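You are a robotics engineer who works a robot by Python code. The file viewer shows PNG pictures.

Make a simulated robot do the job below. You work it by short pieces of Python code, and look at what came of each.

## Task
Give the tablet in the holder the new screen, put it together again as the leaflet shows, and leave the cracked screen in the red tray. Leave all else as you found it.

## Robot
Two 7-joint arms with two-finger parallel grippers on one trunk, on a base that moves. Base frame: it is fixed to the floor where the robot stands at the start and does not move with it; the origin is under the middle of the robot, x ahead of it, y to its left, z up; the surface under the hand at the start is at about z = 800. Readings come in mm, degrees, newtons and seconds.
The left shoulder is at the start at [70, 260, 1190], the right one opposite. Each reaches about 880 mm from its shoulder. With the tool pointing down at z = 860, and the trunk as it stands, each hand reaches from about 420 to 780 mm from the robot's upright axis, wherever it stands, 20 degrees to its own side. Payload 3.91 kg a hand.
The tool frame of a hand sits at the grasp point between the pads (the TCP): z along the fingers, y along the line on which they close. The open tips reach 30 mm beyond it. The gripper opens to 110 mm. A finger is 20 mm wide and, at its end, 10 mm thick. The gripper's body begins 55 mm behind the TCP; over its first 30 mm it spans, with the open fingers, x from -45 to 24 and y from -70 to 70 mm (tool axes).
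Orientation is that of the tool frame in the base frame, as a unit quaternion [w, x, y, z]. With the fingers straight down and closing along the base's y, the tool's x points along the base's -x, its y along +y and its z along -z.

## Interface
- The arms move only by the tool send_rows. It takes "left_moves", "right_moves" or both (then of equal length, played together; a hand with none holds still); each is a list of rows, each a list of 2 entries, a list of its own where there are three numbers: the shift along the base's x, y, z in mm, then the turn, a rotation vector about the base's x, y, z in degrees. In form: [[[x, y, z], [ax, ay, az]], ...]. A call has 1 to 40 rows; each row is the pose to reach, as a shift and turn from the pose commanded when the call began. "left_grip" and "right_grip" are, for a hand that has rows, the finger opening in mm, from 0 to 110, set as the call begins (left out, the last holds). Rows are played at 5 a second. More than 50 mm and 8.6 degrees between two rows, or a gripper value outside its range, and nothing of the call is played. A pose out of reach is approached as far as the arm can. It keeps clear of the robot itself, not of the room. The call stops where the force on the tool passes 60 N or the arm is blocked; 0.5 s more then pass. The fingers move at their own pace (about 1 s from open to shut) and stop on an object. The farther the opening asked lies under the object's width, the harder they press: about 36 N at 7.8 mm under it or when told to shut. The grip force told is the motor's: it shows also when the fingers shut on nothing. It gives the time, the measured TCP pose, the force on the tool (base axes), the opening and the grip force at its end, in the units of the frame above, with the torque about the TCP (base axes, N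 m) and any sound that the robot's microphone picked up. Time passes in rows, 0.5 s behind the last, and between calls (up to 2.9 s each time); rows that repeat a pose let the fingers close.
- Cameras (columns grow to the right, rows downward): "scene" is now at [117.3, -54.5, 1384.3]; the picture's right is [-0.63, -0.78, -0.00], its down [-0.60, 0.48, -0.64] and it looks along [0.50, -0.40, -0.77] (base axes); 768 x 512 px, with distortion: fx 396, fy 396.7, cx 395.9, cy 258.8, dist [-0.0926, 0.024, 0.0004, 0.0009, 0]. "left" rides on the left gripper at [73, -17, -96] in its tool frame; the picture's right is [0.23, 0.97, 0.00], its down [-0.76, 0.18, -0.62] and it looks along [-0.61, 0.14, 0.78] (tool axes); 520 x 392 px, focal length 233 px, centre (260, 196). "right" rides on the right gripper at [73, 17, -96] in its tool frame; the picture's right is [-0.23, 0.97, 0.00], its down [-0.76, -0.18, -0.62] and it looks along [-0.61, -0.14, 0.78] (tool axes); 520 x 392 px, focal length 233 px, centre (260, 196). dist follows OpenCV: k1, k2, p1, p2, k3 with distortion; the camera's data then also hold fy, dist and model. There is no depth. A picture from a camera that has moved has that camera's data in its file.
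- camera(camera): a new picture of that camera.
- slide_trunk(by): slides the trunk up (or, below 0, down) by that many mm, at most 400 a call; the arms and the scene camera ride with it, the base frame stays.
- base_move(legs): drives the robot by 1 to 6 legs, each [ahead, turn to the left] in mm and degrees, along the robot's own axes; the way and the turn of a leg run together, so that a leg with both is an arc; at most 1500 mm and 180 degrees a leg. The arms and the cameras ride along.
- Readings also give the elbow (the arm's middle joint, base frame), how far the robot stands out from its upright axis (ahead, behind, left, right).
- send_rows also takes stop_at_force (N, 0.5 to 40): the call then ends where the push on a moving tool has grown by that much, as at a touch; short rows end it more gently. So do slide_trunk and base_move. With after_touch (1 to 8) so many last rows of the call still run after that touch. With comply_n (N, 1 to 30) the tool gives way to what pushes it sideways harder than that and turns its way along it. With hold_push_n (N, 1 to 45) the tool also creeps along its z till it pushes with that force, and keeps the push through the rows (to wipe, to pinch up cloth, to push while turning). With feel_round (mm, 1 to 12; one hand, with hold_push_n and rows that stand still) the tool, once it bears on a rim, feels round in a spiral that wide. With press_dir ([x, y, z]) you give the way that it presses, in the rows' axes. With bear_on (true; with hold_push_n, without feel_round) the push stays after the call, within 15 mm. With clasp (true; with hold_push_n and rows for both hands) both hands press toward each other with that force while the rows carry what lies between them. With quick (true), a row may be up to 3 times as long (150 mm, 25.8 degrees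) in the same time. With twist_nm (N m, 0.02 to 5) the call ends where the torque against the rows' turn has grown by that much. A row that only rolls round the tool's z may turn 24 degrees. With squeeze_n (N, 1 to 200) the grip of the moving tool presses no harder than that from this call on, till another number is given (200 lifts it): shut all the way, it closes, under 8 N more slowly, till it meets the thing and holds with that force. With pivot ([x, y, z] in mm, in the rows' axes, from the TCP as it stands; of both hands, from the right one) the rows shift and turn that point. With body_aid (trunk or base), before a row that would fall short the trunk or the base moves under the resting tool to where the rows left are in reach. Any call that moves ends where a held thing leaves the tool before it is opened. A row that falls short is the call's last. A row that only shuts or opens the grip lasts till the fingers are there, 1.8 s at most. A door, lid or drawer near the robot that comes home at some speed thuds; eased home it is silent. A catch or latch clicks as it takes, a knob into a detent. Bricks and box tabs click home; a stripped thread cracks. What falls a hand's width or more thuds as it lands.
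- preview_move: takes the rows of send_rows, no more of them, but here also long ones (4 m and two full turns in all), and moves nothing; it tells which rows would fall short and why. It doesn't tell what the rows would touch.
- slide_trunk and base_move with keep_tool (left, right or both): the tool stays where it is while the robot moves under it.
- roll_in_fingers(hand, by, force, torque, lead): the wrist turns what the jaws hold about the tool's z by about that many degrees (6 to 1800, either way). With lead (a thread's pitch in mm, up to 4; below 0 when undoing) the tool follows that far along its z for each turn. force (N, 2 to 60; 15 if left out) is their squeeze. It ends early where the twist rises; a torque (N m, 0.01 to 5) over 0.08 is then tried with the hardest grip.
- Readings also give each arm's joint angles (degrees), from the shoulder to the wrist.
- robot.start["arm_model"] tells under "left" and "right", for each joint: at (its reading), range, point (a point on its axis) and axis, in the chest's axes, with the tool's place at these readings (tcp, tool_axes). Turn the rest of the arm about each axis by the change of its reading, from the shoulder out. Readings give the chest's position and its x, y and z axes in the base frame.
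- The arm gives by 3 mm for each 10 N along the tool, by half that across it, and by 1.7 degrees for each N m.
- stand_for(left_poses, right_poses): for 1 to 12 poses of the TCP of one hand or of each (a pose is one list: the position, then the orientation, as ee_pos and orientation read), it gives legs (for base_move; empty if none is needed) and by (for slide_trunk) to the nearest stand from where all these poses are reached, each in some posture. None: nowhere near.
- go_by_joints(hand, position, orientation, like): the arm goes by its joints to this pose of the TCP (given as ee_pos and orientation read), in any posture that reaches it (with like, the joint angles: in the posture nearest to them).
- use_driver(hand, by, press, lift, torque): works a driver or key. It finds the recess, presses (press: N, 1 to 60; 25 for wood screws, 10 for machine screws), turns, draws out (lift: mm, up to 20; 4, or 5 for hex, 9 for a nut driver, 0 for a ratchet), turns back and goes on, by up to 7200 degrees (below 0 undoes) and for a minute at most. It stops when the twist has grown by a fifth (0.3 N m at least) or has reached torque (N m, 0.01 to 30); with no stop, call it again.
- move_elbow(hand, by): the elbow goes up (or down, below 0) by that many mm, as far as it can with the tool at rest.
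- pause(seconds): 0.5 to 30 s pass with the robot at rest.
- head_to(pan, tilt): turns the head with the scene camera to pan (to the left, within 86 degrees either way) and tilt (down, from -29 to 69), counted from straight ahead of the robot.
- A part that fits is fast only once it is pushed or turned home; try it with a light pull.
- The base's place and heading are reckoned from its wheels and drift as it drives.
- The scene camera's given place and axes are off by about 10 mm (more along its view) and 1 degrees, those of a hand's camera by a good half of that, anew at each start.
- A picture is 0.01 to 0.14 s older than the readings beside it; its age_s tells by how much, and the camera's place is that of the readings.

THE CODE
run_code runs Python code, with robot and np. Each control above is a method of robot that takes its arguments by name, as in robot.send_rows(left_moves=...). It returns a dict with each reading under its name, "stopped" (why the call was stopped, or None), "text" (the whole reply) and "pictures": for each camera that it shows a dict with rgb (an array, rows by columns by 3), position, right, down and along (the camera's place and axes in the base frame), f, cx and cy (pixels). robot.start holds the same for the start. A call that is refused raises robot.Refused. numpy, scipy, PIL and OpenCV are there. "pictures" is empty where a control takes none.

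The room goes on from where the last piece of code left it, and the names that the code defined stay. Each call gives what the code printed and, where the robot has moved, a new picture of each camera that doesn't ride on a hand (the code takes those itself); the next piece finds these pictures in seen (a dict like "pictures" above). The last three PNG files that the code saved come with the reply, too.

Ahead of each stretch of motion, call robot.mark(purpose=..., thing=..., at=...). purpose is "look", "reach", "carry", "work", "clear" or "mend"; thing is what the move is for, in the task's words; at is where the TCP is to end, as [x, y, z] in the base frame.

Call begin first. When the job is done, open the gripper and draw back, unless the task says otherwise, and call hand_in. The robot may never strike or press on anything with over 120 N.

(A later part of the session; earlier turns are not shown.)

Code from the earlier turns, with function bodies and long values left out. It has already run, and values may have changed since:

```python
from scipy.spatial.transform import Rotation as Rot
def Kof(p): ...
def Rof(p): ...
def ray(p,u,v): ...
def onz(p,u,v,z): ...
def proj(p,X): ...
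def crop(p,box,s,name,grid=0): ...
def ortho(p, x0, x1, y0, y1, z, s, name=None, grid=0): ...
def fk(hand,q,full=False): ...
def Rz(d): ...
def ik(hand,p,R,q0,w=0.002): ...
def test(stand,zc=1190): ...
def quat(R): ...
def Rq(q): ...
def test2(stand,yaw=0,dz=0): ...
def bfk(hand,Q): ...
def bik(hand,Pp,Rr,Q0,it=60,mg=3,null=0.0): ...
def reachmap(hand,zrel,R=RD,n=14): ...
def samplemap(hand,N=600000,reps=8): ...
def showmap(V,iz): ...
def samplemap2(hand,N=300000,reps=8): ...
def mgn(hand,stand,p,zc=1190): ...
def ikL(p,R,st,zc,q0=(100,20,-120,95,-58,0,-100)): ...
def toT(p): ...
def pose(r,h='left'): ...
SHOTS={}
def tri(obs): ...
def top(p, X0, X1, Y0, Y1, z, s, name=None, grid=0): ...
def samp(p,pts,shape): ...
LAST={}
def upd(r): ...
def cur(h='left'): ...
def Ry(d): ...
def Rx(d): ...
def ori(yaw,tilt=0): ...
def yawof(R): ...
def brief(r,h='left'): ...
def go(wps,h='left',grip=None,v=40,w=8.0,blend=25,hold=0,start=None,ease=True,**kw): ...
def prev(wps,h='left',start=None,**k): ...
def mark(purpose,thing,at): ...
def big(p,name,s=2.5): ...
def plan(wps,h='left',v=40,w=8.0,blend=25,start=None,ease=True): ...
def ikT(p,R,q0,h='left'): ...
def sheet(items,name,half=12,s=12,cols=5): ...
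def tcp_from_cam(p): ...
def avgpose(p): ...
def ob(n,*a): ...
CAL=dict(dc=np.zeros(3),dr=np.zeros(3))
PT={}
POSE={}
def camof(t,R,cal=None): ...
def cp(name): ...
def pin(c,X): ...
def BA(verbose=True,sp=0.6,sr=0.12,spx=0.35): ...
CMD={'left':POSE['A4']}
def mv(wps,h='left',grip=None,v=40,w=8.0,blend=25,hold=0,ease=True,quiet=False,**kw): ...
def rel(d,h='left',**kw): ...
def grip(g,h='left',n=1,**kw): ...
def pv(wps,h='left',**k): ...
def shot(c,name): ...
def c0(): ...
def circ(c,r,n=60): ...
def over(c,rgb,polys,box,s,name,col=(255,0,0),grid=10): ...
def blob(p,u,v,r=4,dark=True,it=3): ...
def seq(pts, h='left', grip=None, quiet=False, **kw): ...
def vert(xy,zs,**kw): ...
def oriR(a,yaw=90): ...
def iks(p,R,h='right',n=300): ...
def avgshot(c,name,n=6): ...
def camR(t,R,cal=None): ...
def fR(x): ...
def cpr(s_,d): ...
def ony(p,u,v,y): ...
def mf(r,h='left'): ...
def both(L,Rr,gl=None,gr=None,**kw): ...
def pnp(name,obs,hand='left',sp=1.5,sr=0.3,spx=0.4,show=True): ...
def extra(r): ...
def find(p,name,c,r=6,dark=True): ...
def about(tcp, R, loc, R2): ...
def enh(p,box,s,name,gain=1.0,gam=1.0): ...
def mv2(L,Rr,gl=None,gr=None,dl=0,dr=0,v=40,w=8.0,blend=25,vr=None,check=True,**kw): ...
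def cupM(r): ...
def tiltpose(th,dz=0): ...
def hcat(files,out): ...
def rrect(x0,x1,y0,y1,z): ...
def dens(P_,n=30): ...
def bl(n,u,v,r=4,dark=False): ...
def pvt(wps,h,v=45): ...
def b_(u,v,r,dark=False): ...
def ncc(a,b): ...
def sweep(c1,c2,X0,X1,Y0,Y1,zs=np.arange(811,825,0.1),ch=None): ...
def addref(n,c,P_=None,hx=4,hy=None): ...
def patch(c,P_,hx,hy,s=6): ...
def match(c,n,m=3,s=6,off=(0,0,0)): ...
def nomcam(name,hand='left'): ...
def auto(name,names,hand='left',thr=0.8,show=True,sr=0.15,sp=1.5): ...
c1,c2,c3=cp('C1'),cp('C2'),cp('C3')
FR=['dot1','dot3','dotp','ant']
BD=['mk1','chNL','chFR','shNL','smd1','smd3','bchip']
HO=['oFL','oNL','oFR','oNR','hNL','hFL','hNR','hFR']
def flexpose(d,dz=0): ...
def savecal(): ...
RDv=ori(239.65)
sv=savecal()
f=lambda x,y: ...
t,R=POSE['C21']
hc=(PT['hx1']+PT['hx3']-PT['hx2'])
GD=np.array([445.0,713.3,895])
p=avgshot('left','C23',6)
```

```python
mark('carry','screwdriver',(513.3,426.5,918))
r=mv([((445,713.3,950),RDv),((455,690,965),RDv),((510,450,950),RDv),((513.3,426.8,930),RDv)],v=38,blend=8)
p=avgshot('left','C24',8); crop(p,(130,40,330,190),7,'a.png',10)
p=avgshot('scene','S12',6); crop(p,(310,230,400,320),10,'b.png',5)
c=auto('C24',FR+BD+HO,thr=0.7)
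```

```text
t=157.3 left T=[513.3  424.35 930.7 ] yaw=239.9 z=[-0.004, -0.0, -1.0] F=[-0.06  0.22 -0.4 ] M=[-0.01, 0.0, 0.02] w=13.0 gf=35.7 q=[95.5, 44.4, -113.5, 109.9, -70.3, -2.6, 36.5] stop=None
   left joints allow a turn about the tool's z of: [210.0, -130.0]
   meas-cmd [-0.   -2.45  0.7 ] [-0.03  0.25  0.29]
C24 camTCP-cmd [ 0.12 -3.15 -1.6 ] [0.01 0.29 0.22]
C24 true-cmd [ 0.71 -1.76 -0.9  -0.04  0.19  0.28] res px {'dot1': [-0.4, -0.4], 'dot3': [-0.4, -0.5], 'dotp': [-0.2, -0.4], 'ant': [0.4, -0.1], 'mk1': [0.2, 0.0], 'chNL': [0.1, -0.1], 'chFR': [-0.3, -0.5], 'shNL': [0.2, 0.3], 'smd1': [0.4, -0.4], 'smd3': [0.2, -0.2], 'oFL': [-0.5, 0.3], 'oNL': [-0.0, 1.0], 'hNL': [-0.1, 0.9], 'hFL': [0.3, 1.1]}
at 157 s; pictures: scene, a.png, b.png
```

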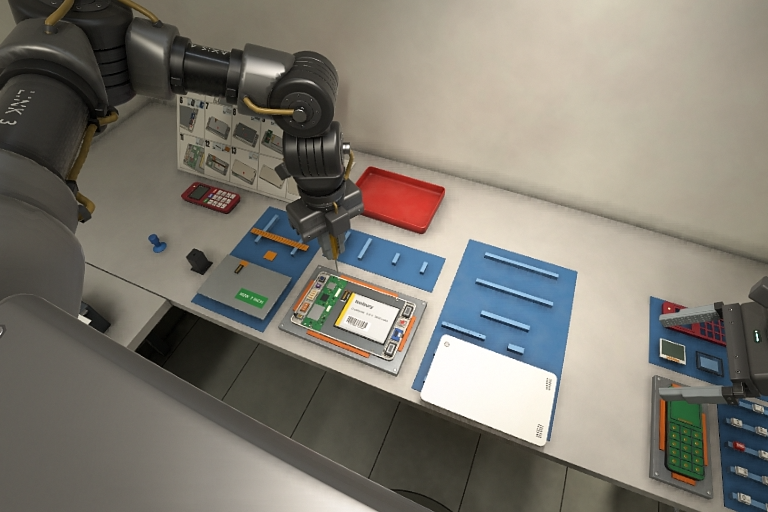

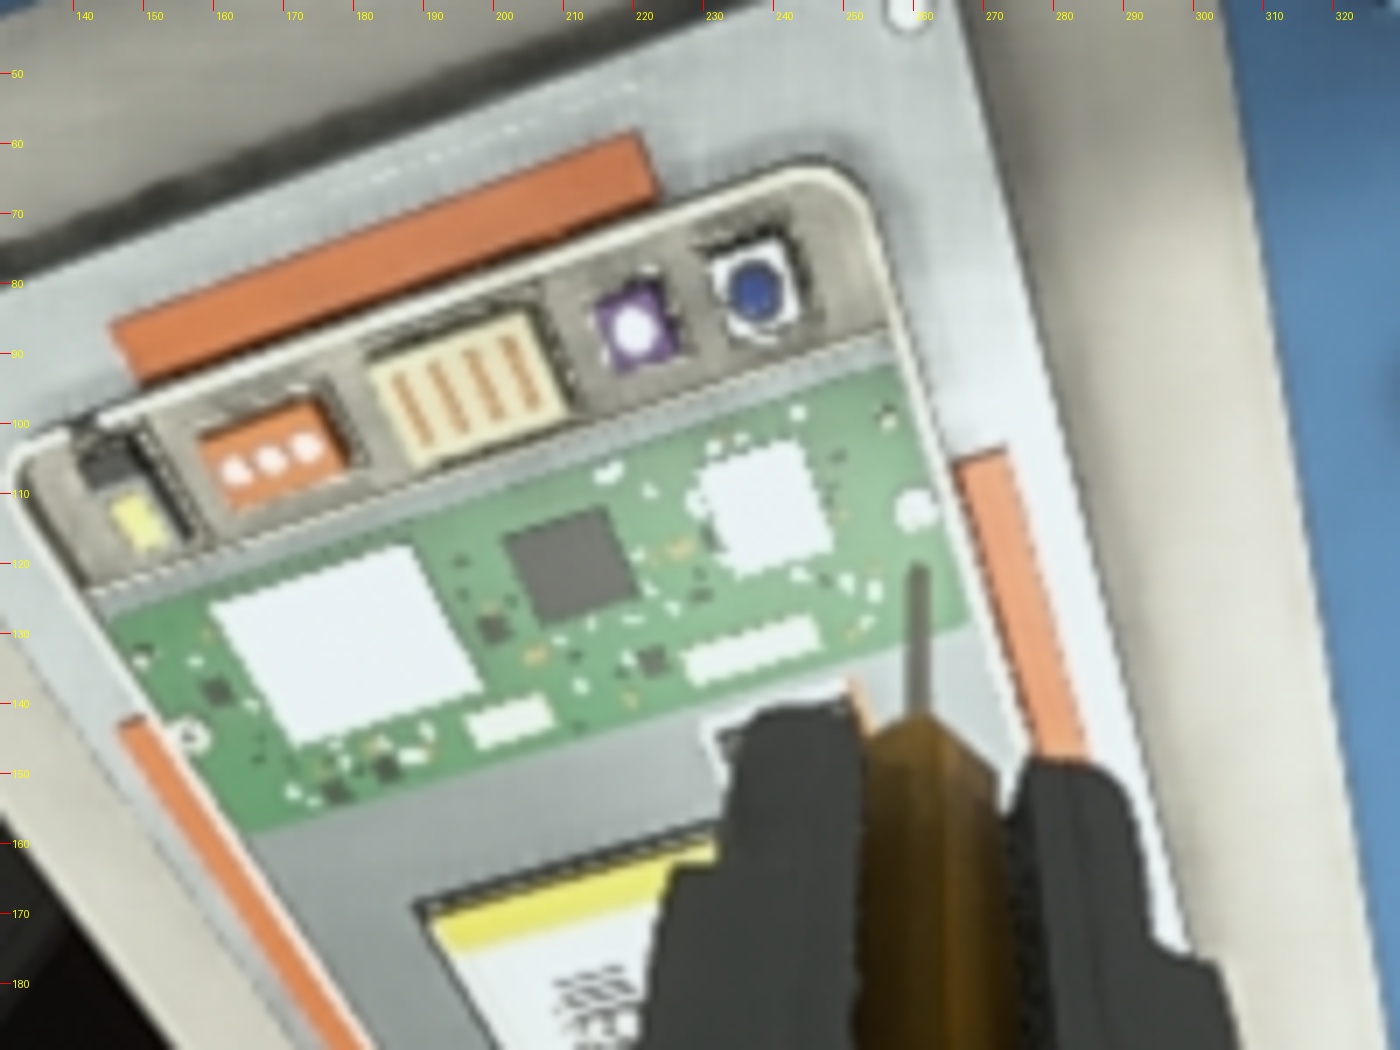

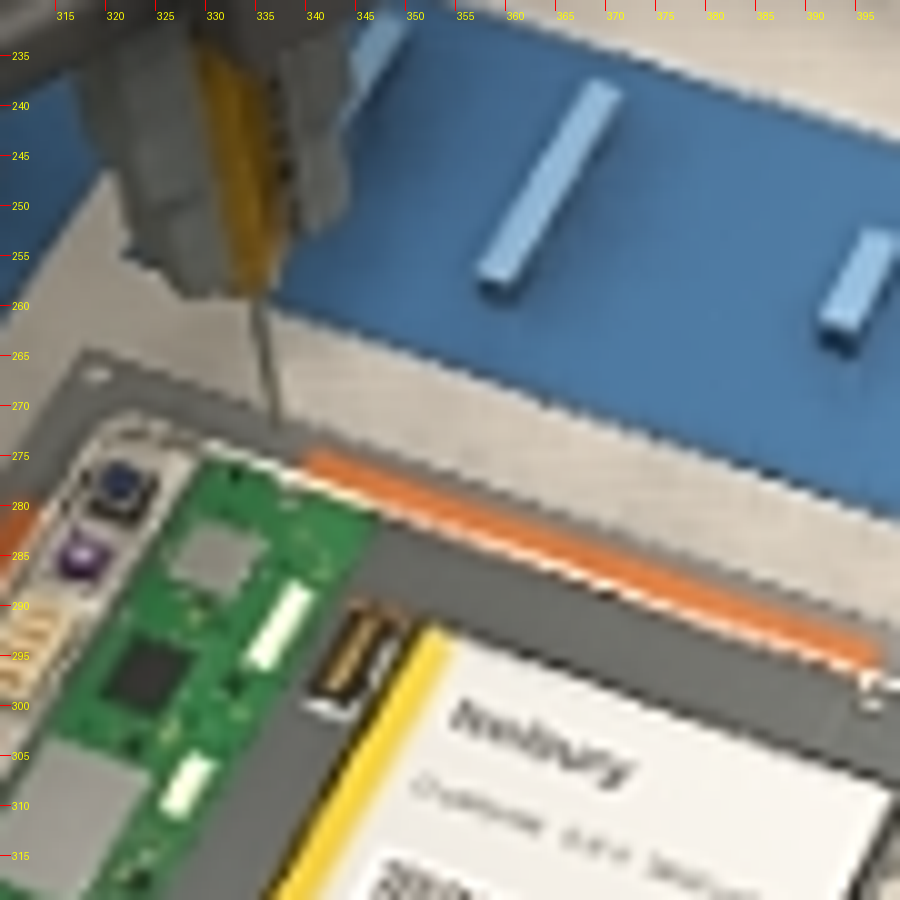

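```python
k0=c0()
for z in (86,88,90,92,94): print(z,onz(k0,260.7,120.3,z))
print('hex bottom corner',onz(k0,261.8,141.2,35.3),'cap',onz(k0,262,215.5,-29))
t,R=c['tcp'],c['R']; print(t, 'screw px',pin(c,PT['sFL']), blob(SHOTS['C24'],260.3,112.2,4.5,False))
s=SHOTS['S12']; print(proj(s,[PT['sFL'],PT['hFL'],PT['dotp'],PT['sFR']]))
for z in (86,90,94): print(z,proj(s,t+R@np.array([0,0,z])))
for z in (817.5,818,818.5): print(onz(c,*blob(SHOTS['C24'],260.3,112.2,4.5,False),z))
```

```text
86 [ 2.72 -0.75 86.  ]
88 [ 1.95 -0.58 88.  ]
90 [ 1.18 -0.4  90.  ]
92 [ 0.42 -0.23 92.  ]
94 [-0.35 -0.05 94.  ]
hex bottom corner [ 8.88 -1.49 35.3 ] cap [  4.94  -0.84 -29.  ]
[514.01 425.04 929.1 ] screw px [260.27 112.13] (np.float64(261.1090815538976), np.float64(112.33753537432467))
[[339.84 283.68]
 [321.38 271.81]
 [319.25 289.15]
 [397.52 305.34]]
86 [[338.95 276.5 ]]
90 [[339.19 277.73]]
94 [[339.43 278.94]]
[513.98 425.1  817.5 ]
[514.04 425.27 818.  ]
[514.09 425.45 818.5 ]
at 157 s; pictures: none, as the robot has not moved
```

```python
TIP=np.array([0.5,-0.25,91.5])
mark('work','screw',(513.2,426.9,916))
r=mv([((513.2,426.9,915.5),RDv)],v=10)
p=avgshot('left','C25',4); c=auto('C25',FR+BD+HO,thr=0.7,show=False); print('tip',c['tcp']+c['R']@TIP); crop(p,(220,90,300,150),8,'t1.png',10)
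r=upd(robot.use_driver(hand='left',by=-720,press=10,lift=4)); brief(r)
CMD['left']=pose(r,'left')
p=avgshot('left','C26',4); crop(p,(220,90,300,150),8,'t2.png',10); hcat(['t1.png','t2.png'],'a.png'); print(r.keys())
```

```text
t=158.8 left T=[514.06 425.62 915.9 ] yaw=239.9 z=[-0.004, -0.0, -1.0] F=[ 0.1   0.49 -0.5 ] M=[-0.01, 0.04, 0.04] w=13.0 gf=36.6 q=[93.6, 44.3, -113.8, 108.6, -69.0, -4.0, 35.4] stop=None
   left joints allow a turn about the tool's z of: [210.0, -140.0]
   meas-cmd [ 0.86 -1.28  0.4 ] [-0.03  0.25  0.29]
C25 camTCP-cmd [ 1.55 -1.4  -1.67] [-0.01  0.3   0.18]
tip [513.9  427.26 823.91]
t=216.8 left T=[512.16 425.8  911.5 ] yaw=222.4 z=[-0.001, -0.002, -1.0] F=[-0.45  0.29 -0.1 ] M=[-0.06, -0.03, -0.02] w=13.0 gf=36.3 q=[94.1, 44.5, -113.8, 109.5, -69.2, -4.0, 18.4] stop=None
   turned: -719.0
C26 camTCP-cmd [ 0.76  0.64 -0.67] [ 0.1   0.13 -0.1 ]
dict_keys(['stopped', 'text', 'clock', 'left_ee_pos', 'left_orientation', 'left_ft_force', 'left_ft_torque', 'left_grip_width', 'left_gripper_force', 'left_joint angles', 'left_elbow', 'right_ee_pos', 'right_orientation', 'right_ft_force', 'right_ft_torque', 'right_grip_width', 'right_gripper_force', 'right_joint angles', 'right_elbow', 'trunk travel left (down, up)', 'robot x, y, heading', 'stands out', 'chest position', 'chest axes', 'head pan, tilt', 'turned', 'pictures'])
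at 217 s; pictures: scene, a.png
```

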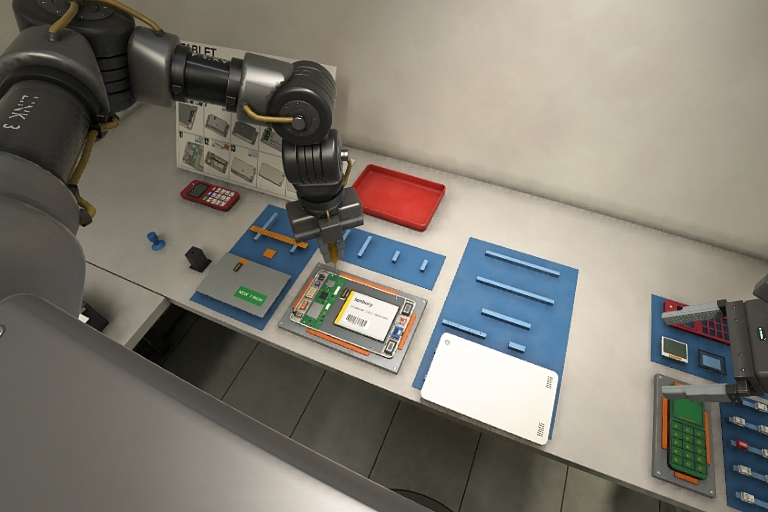

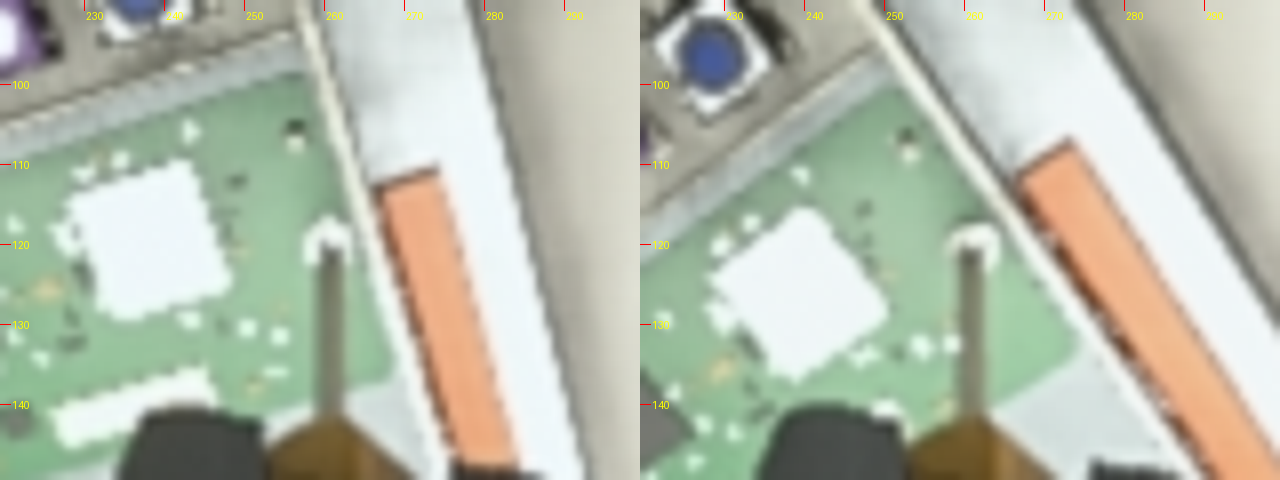

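```python
print(r['text'][-400:])
CMD['left']=(CMD['left'][0],ori(222.4))
c=auto('C26',FR+BD+HO,thr=0.7,show=False) if False else None
SHOTS['C26']['cmd']=CMD['left']; c=auto('C26',FR+BD+HO,thr=0.7); print('tip',c['tcp']+c['R']@TIP)
p1=CMD['left'][0]
r=seq([p1+[0,0,3],p1+[0,0,7]])
p=avgshot('left','C27',6); c=auto('C27',FR+BD+HO,thr=0.7); print('tip',c['tcp']+c['R']@TIP); enh(p,(235,95,285,145),14,'t1.png',1,2.0)
p=avgshot('scene','S13',6); enh(p,(318,255,358,295),17.5,'t2.png'); hcat(['t1.png','t2.png'],'a.png')
```

```text
oint angles: [95.0, 53.0, -120.9, 106.1, -30.0, 22.2, -125.4]
right_elbow: [-363.0, -398.4, 1262.0]
trunk travel left (down, up): [-767.0, 173.0]
robot x, y, heading: [128.4, -1.0, -81.1]
stands out: [557.0, 284.0, 583.0, 628.0]
chest position: [129.0, -0.6, 1255.3]
chest axes: [[0.1544, -0.988, -0.0003], [0.988, 0.1544, 0.0001], [-0.0001, -0.0003, 1.0]]
head pan, tilt: [25.1, 52.0]
turned: -719.0
C26 true-cmd [ 0.63 -0.03 -0.27 -0.15  0.04 -0.19] res px {'dot1': [-0.3, -0.5], 'dot3': [-0.2, -0.4], 'dotp': [-0.4, -0.3], 'ant': [0.5, -0.2], 'mk1': [0.3, -0.3], 'chNL': [0.6, -0.2], 'chFR': [0.2, -0.1], 'shNL': [0.2, -0.1], 'smd1': [1.1, 0.1], 'smd3': [0.5, -0.2], 'oFL': [-0.9, 0.3], 'oNL': [-0.3, 0.3], 'oFR': [-0.2, 0.6], 'hNL': [-0.2, 0.8], 'hFL': [-0.7, 0.5], 'hFR': [0.0, 0.0]}
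tip [512.93 426.05 819.73]
t=217.5 left T=[512.44 426.15 918.  ] yaw=222.4 z=[-0.001, -0.002, -1.0] F=[ 0.06 -0.22  1.  ] M=[0.0, 0.01, 0.0] w=13.0 gf=36.2 q=[94.8, 44.8, -113.5, 109.9, -69.9, -3.4, 18.7] stop=None
   left joints allow a turn about the tool's z of: [190.0, -150.0]
   meas-cmd [ 0.27  0.35 -0.5 ] [-0.1   0.06  0.05]
C27 camTCP-cmd [ 0.11  0.69 -1.  ] [-0.    0.13 -0.09]
C27 true-cmd [ 0.63  0.42 -2.07 -0.11  0.07 -0.15] res px {'dot1': [-0.2, -0.4], 'dot3': [-0.3, -0.5], 'dotp': [-0.3, -0.5], 'ant': [0.5, -0.3], 'mk1': [0.4, -0.3], 'chNL': [0.7, -0.1], 'chFR': [0.1, 0.1], 'shNL': [0.2, -0.1], 'smd3': [0.8, -0.2], 'oFL': [-0.7, 0.4], 'oNL': [-0.0, 0.8], 'oFR': [-0.3, 0.4], 'hNL': [-0.3, 0.9], 'hFL': [-0.4, 0.2], 'hFR': [0.0, 0.1]}
tip [512.89 426.57 824.93]
at 218 s; pictures: scene, a.png
```

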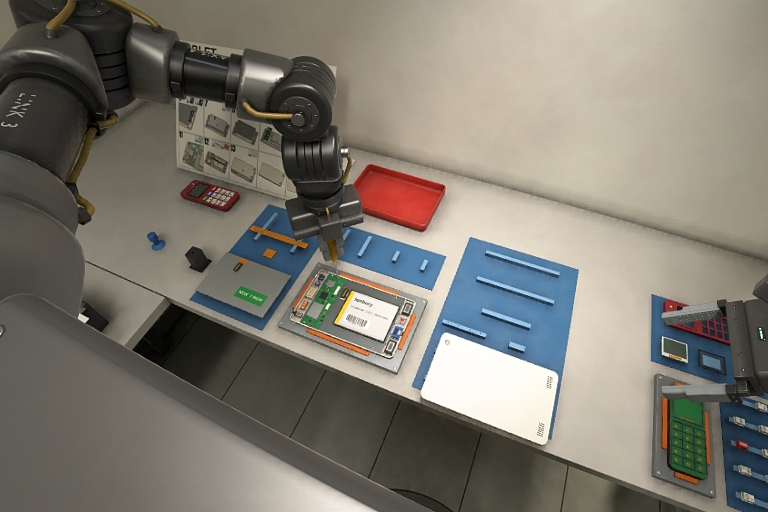

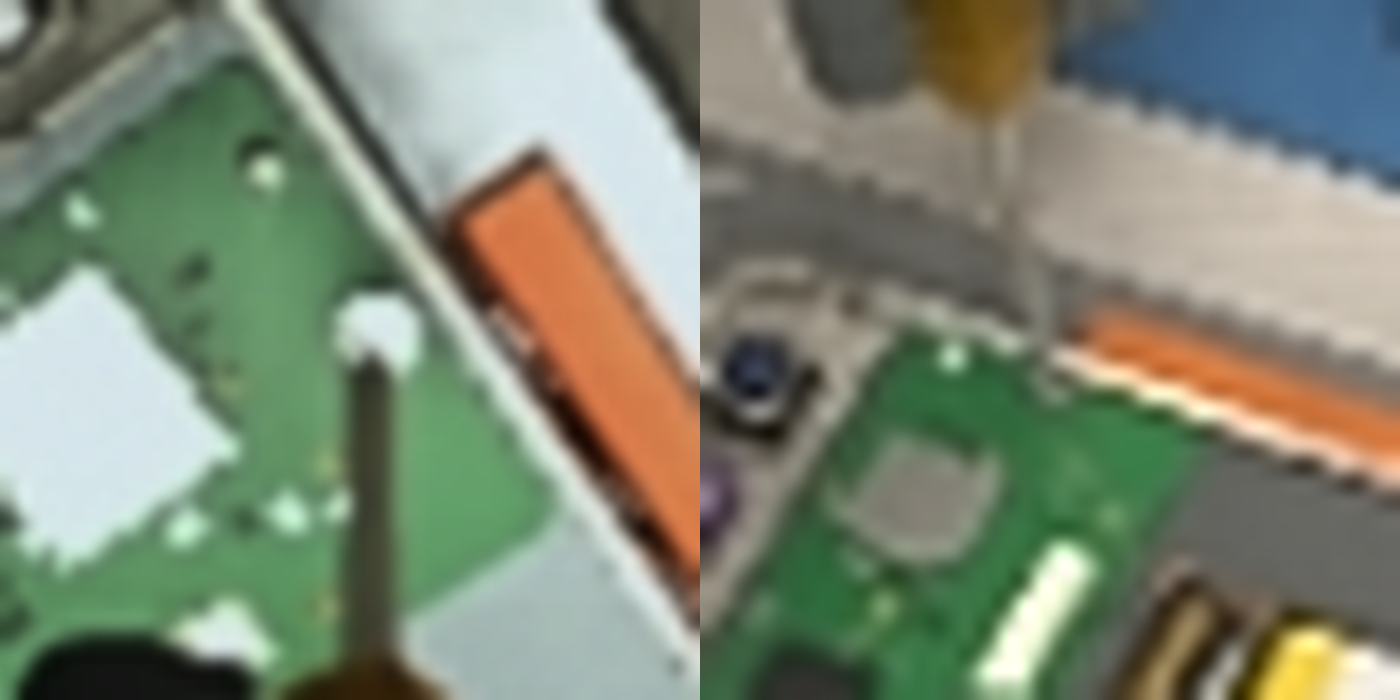

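```python
TB=FR+BD
c=auto('C27',TB,thr=0.7); print('tip',c['tcp']+c['R']@TIP)
uv=(235+377/14-.5,95+333/14-.5)
for z in (818,819,820,821): print(z,onz(c,*uv,z))
def drv(by,**kw):
    t0=LAST['clock']; r=upd(robot.use_driver(hand='left',by=by,**kw)); brief(r); p_,R_=pose(r,'left'); CMD['left']=(p_,R_); print('dt',r['clock']-t0); return r
r=drv(-900,press=10,lift=4)
p=avgshot('left','C28',6); c=auto('C28',TB,thr=0.7); print('tip',c['tcp']+c['R']@TIP); enh(p,(235,95,285,145),14,'t1.png',1,2.0)
p=avgshot('scene','S14',6); enh(p,(318,255,358,295),17.5,'t2.png'); hcat(['t1.png','t2.png'],'a.png')
```

```text
C27 true-cmd [ 1.05  0.5  -0.99 -0.02 -0.11 -0.13] res px {'dot1': [-0.2, -0.2], 'dot3': [-0.3, -0.3], 'dotp': [-0.5, -0.2], 'ant': [0.4, -0.0], 'mk1': [0.3, -0.2], 'chNL': [0.4, 0.1], 'chFR': [-0.3, 0.3], 'shNL': [0.1, 0.0], 'smd3': [0.4, 0.0], 'bchip': [-0.1, 0.8]}
tip [513.6  426.79 826.01]
818 [513.45 425.41 818.  ]
819 [513.66 425.73 819.  ]
820 [513.88 426.05 820.  ]
821 [514.09 426.36 821.  ]
t=267.6 left T=[511.71 426.09 917.8 ] yaw=346.8 z=[-0.002, -0.008, -1.0] F=[-0.51  0.51 -0.5 ] M=[-0.02, 0.01, -0.03] w=13.0 gf=35.9 q=[83.4, 47.2, -92.6, 109.4, -84.1, -6.4, 141.1] stop=None
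   turned: -706.0
dt 50.10000000000002
C28 camTCP-cmd [ 1.12 -0.47 -1.92] [ 0.13 -0.01  0.03]
C28 true-cmd [ 1.95 -0.04 -0.62  0.01 -0.01 -0.16] res px {'dot3': [0.6, 0.2], 'dotp': [0.6, 0.0], 'ant': [-0.3, -0.1], 'chNL': [-0.4, 0.3], 'chFR': [0.3, -0.1], 'smd1': [-0.2, -0.2], 'smd3': [-0.5, -0.1]}
tip [512.96 425.18 825.69]
at 268 s; pictures: scene, a.png
```

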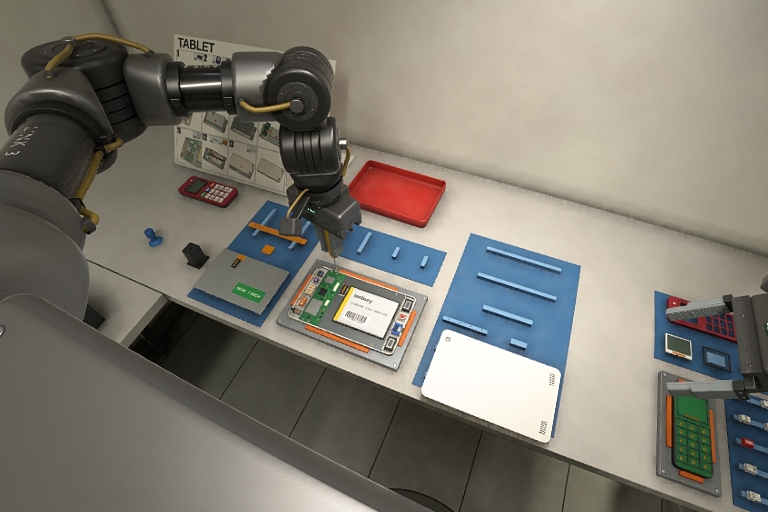

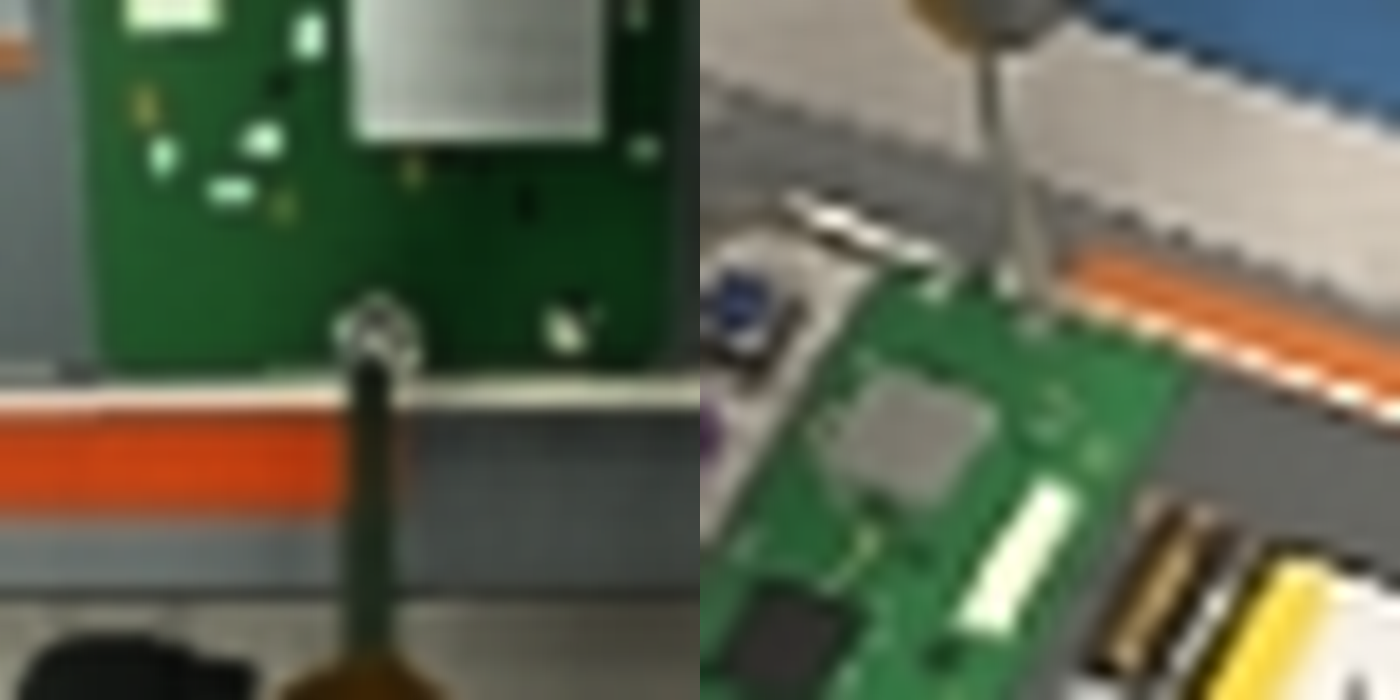

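```python
c28=c; c27=cp('C27')
uv28=(235+377/14-.5,95+336/14-.5); uv27=(235+377/14-.5,95+333/14-.5)
print(tri([(c28,*uv28),(c27,*uv27)]))
for z in (818,819,820,821,822): print(z,onz(c28,*uv28,z),onz(c27,*uv27,z))
top(c28,495,530,410,445,817,20,'t1.png',5); top(c27,495,530,410,445,817,20,'t2.png',5); hcat(['t1.png','t2.png'],'a.png')
top(c2,495,530,410,445,817,20,'b.png',5)
```

```text
(array([513.74, 425.79, 819.29]), [array([ 0., -0.]), array([0., 0.])])
818 [514.24 425.76 818.  ] [513.45 425.41 818.  ]
819 [513.86 425.77 819.  ] [513.66 425.73 819.  ]
820 [513.48 425.77 820.  ] [513.88 426.05 820.  ]
821 [513.09 425.78 821.  ] [514.09 426.36 821.  ]
822 [512.71 425.79 822.  ] [514.31 426.68 822.  ]
at 268 s; pictures: a.png, b.png
```

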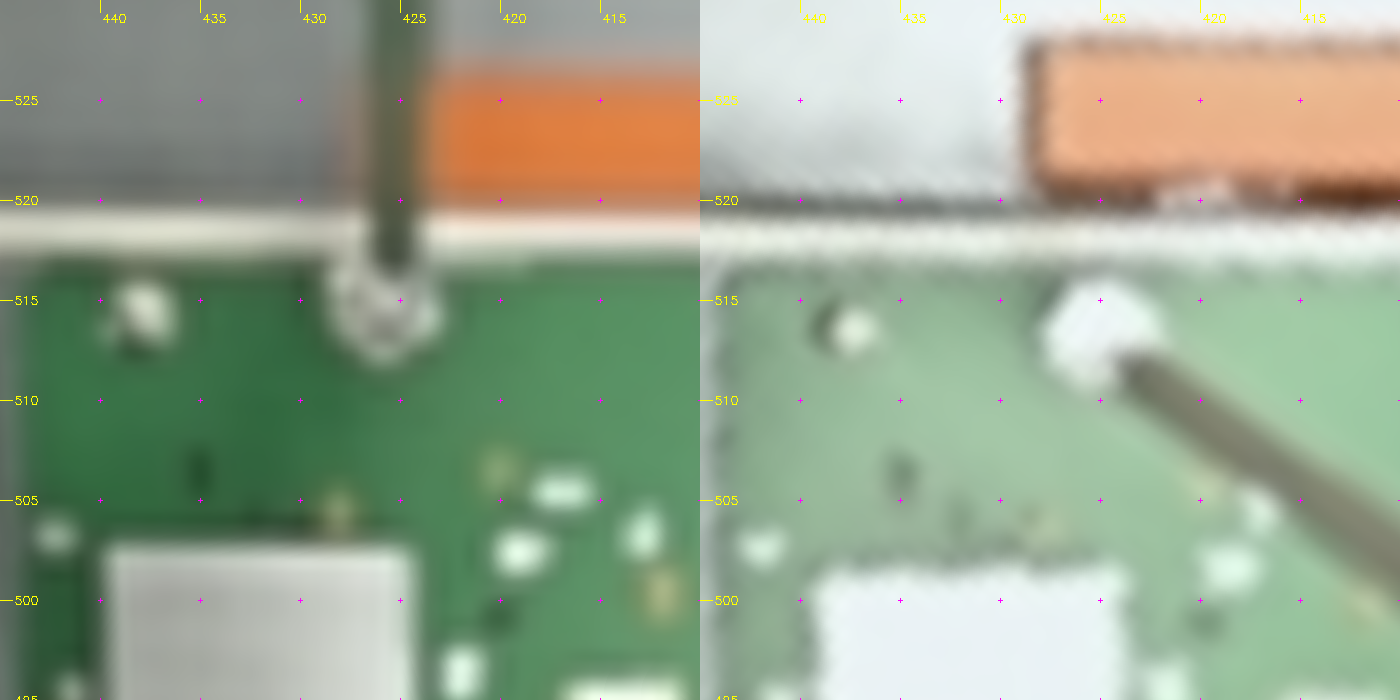

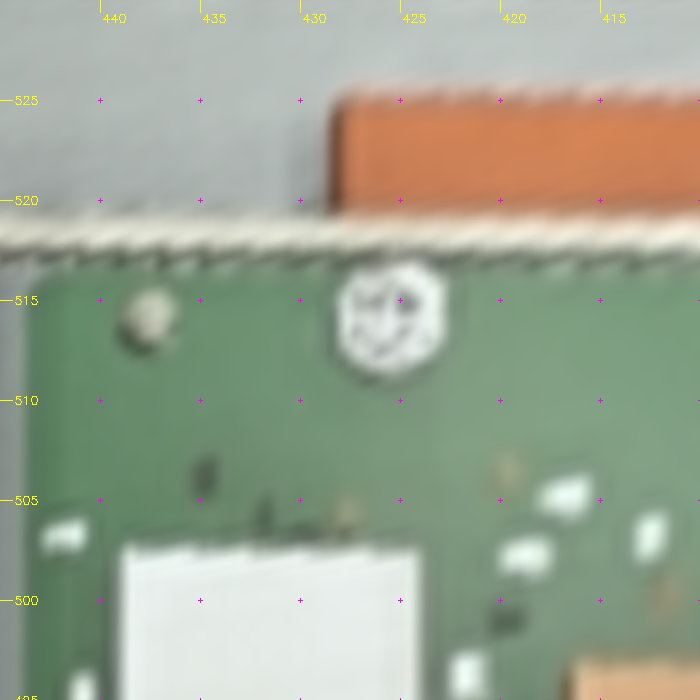

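```python
def look(n,show=True):
    p=avgshot('left',n,6); c=auto(n,TB,thr=0.7,show=False); print('true-cmd',c['tcp']-CMD['left'][0],'tip',c['tcp']+c['R']@TIP); enh(p,(235,95,285,145),14,'t1.png',1,1.5)
    p=avgshot('scene','Sx',6); t,R=CMD['left']; u,v=proj(p,t+R@TIP)[0]; u=int(u-2); v=int(v-5); enh(p,(u-20,v-22,u+20,v+18),17.5,'t2.png'); hcat(['t1.png','t2.png'],'a.png'); return c
r=drv(-720,press=10,lift=4)
c=look('C29')
```

```text
t=292.2 left T=[512.69 426.92 917.1 ] yaw=338.9 z=[-0.002, -0.005, -1.0] F=[-0.04 -0.2   0.7 ] M=[-0.02, -0.01, 0.01] w=13.0 gf=36.2 q=[84.2, 46.9, -95.3, 108.8, -82.0, -6.6, 132.9] stop=it comes no further out
   turned: -545.0
   stopped: it comes no further out
dt 24.599999999999966
C29 camTCP-cmd [ 0.7   0.02 -2.14] [-0.02  0.07 -0.11]
true-cmd [ 1.16 -0.   -0.63] tip [513.16 426.39 824.97]
at 292 s; pictures: scene, a.png
```

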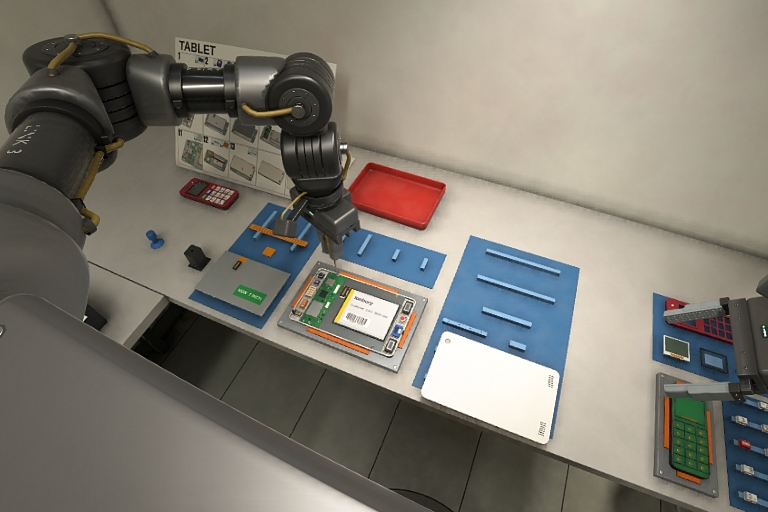

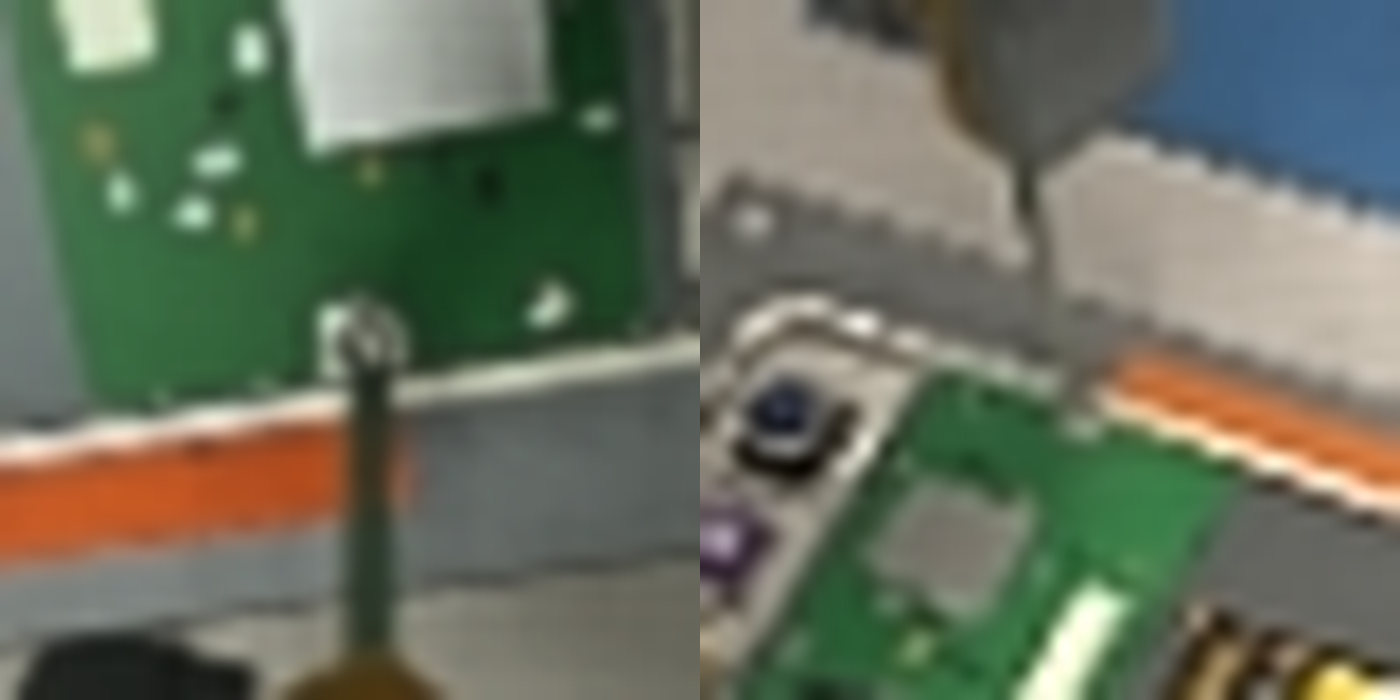

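```python
c29=c
uv29=(235+361/14-.5,95+343/14-.5)
for z in (818,819,820,821,822): print(z,onz(c29,*uv29,z))
top(c29,500,525,413,442,817,24,'t1.png',5); top(c28,500,525,413,442,817,24,'t2.png',5); hcat(['t1.png','t2.png'],'a.png')
print(LAST['text'][-200:])
lf=[k for k in SHOTS if k.startswith('A') or k.startswith('L')]; print(list(SHOTS.keys()))
```

```text
818 [514.55 425.79 818.  ]
819 [514.17 425.86 819.  ]
820 [513.79 425.92 820.  ]
821 [513.4  425.98 821.  ]
822 [513.02 426.04 822.  ]
t position: [129.9, -1.0, 1250.4]
chest axes: [[0.1544, -0.988, -0.0002], [0.988, 0.1544, -0.0002], [0.0002, -0.0002, 1.0]]
head pan, tilt: [25.1, 52.0]
turned: -545.0
stopped: it comes no further out
['S1', 'A1', 'A2', 'A3', 'A4', 'A5', 'A6', 'A7', 'B1', 'B2', 'B3', 'B4', 'S2', 'S3', 'B5', 'C1', 'C2', 'C3', 'B6', 'C4', 'C5', 'B7', 'C6', 'C7', 'C8', 'B8', 'C9', 'C10', 'C11', 'C12', 'B9', 'C13', 'B10', 'C14', 'B11', 'B12', 'C15', 'B13', 'B14', 'C16', 'S4', 'C17', 'B15', 'C18', 'B16', 'C19', 'B17', 'C20', 'C21', 'B18', 'S5', 'B19', 'C22', 'B20', 'C23', 'C24', 'B21', 'C25', 'C26', 'B22', 'C27', 'B23', 'C28', 'B24', 'S6', 'B25', 'B26', 'S7', 'B27', 'B28', 'B29', 'R20', 'S8', 'B30', 'R21', 'R22', 'R23', 'R24', 'S9', 'R25', 'S10', 'R26', 'S11', 'S12', 'S13', 'S14', 'C29', 'Sx']
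at 292 s; pictures: a.png
```

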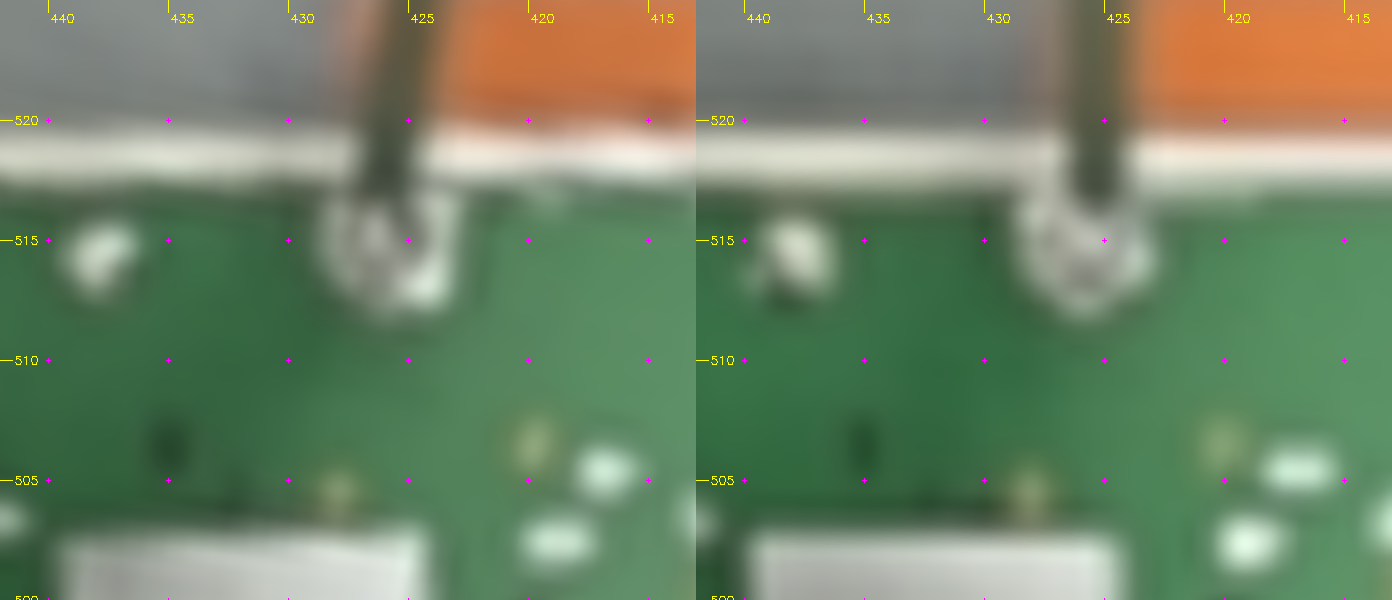

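```python
r=drv(-180,press=4,lift=10)
c=look('C30')
```

```text
t=362.9 left T=[511.97 425.84 923.  ] yaw=338.9 z=[-0.004, -0.005, -1.0] F=[-0.55 -0.2  -0.1 ] M=[0.0, 0.01, 0.01] w=13.0 gf=36.2 q=[84.3, 47.0, -94.0, 109.3, -83.4, -6.0, 133.4] stop=None
   turned: -131.0
dt 70.69999999999999
C30 camTCP-cmd [ 1.54 -0.03 -1.92] [ 0.02  0.12 -0.01]
true-cmd [ 1.62  0.28 -0.51] tip [512.65 425.67 831.  ]
at 363 s; pictures: scene, a.png
```

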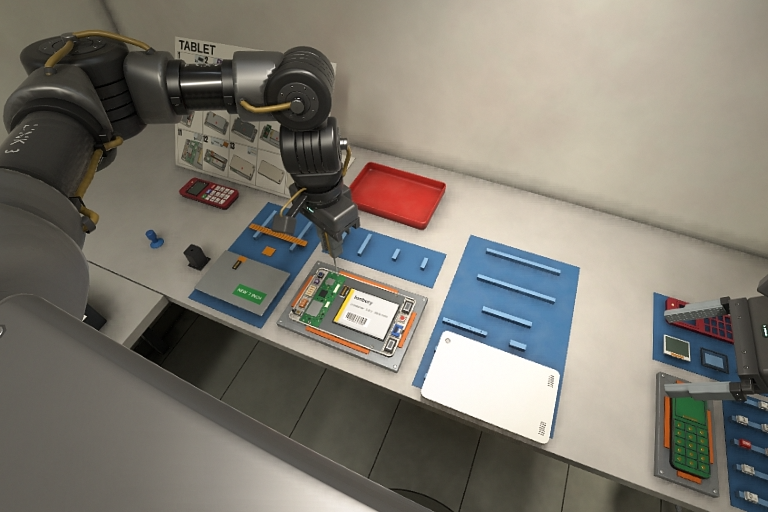

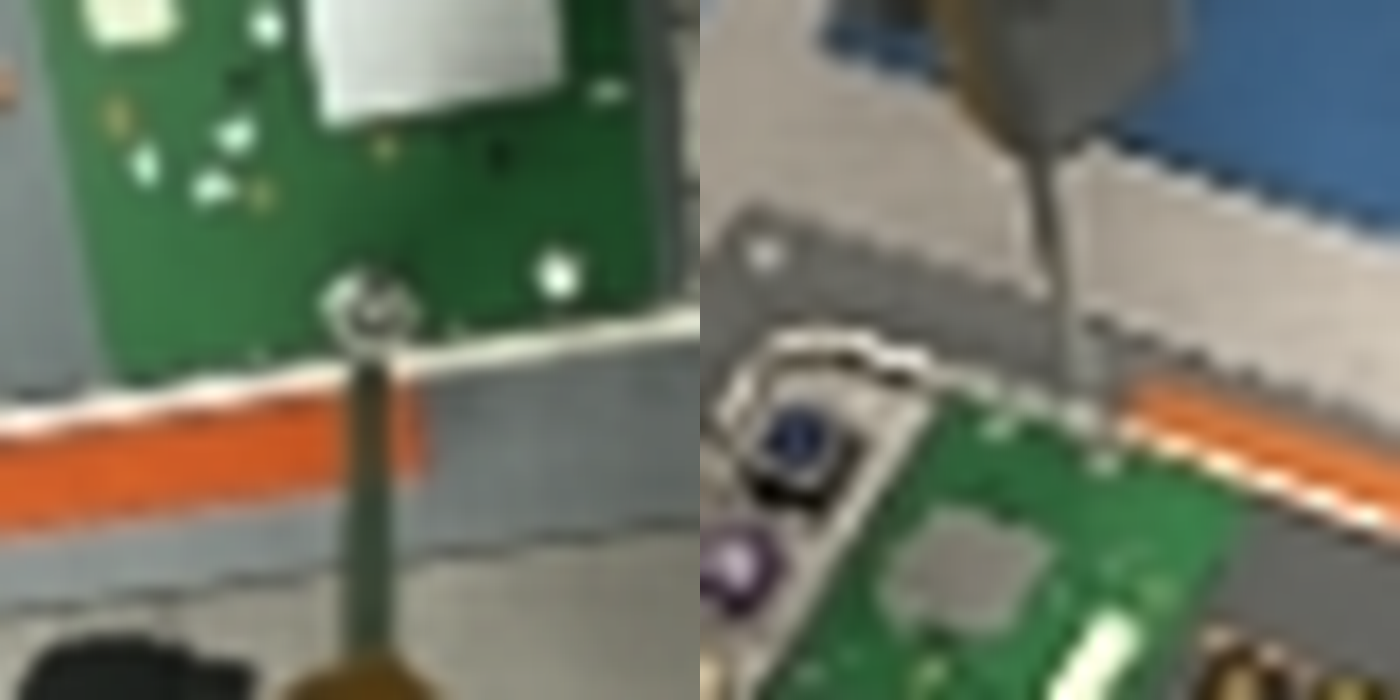

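```python
def aim(n,target,names=None):
    p=avgshot('left',n,6); c=auto(n,names or TB,thr=0.7,show=False); tip=c['tcp']+c['R']@TIP; print('true-cmd',c['tcp']-CMD['left'][0],'tip-target',tip-target)
    over(c,p['rgb'],[circ(target,2.65),[tip*[1,1,0]+[0,0,target[2]]]],(225,85,295,145),10,'a.png'); return c,tip-target
sNL=np.array([403.75,426.0,818.3])
mark('work','screw',(402.6,425.7,917))
r=mv([((500,425.8,928),ori(330)),((410,425.7,926),ori(250)),((402.6,425.7,917),ori(240))],v=22,blend=6)
c,e=aim('C31',sNL)
```

```text
t=365.8 left T=[402.22 425.74 916.8 ] yaw=239.9 z=[-0.001, -0.004, -1.0] F=[ 0.35  0.75 -0.9 ] M=[-0.01, 0.01, -0.03] w=13.0 gf=35.9 q=[94.9, 49.8, -118.5, 133.3, -69.1, -14.4, 52.4] stop=None
   left joints allow a turn about the tool's z of: [220.0, -110.0]
   meas-cmd [-0.38  0.04 -0.2 ] [-0.21  0.08 -0.06]
C31 camTCP-cmd [-0.58  1.06 -0.8 ] [-0.17 -0.05 -0.18]
true-cmd [ 1.39  0.15 -0.23] tip-target [0.29 0.36 6.97]
at 366 s; pictures: scene, a.png
```

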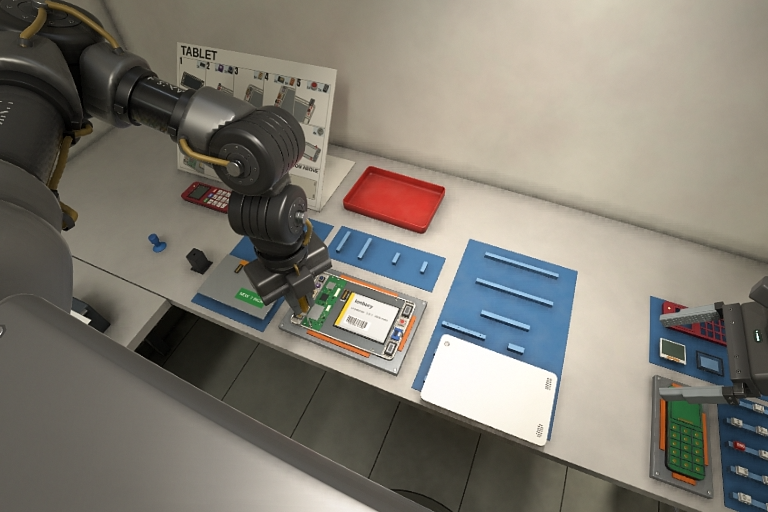

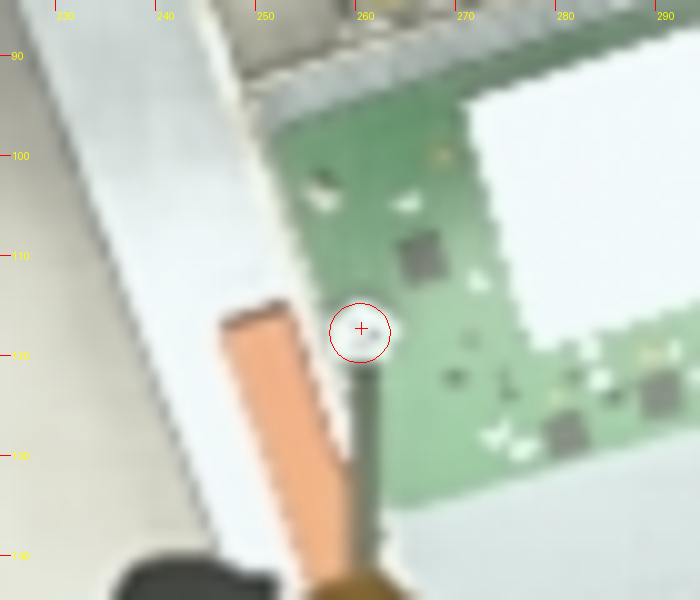

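```python
tot=0
for i in range(3):
    r=drv(-2400,press=10,lift=4); tot+=r.get('turned',0)
    if r['stopped'] or tot<-1900: break
    p=avgshot('left','C32',3); c=auto('C32',TB,thr=0.7,show=False); e=c['tcp']+c['R']@TIP-sNL; print('tip-target',e)
    if np.hypot(*e[:2])>1.8 or not 3<e[2]<11: break
print(tot); c=look('C32')
```

```text
t=428.4 left T=[404.   427.01 918.1 ] yaw=317.7 z=[0.003, -0.001, -1.0] F=[0.43 0.63 0.6 ] M=[0.0, 0.0, -0.02] w=13.0 gf=35.8 q=[81.0, 52.6, -97.5, 133.3, -82.9, -14.1, 130.4] stop=None
   turned: -989.0
dt 62.599999999999966
C32 camTCP-cmd [-0.1   0.1  -2.16] [-0.09  0.03  0.05]
tip-target [0.07 0.72 7.04]
t=478.5 left T=[401.67 428.09 917.9 ] yaw=297.5 z=[0.005, -0.003, -1.0] F=[0.35 0.24 0.2 ] M=[-0.02, -0.03, 0.02] w=13.0 gf=36.4 q=[81.6, 52.6, -100.3, 132.8, -80.7, -15.5, 109.3] stop=None
   turned: -912.0
dt 50.10000000000002
-1901.0
C32 camTCP-cmd [ 1.85 -0.07 -3.1 ] [0.1  0.02 0.02]
true-cmd [ 1.61 -0.2  -0.47] tip [403.16 427.9  825.93]
at 479 s; pictures: scene, a.png
```

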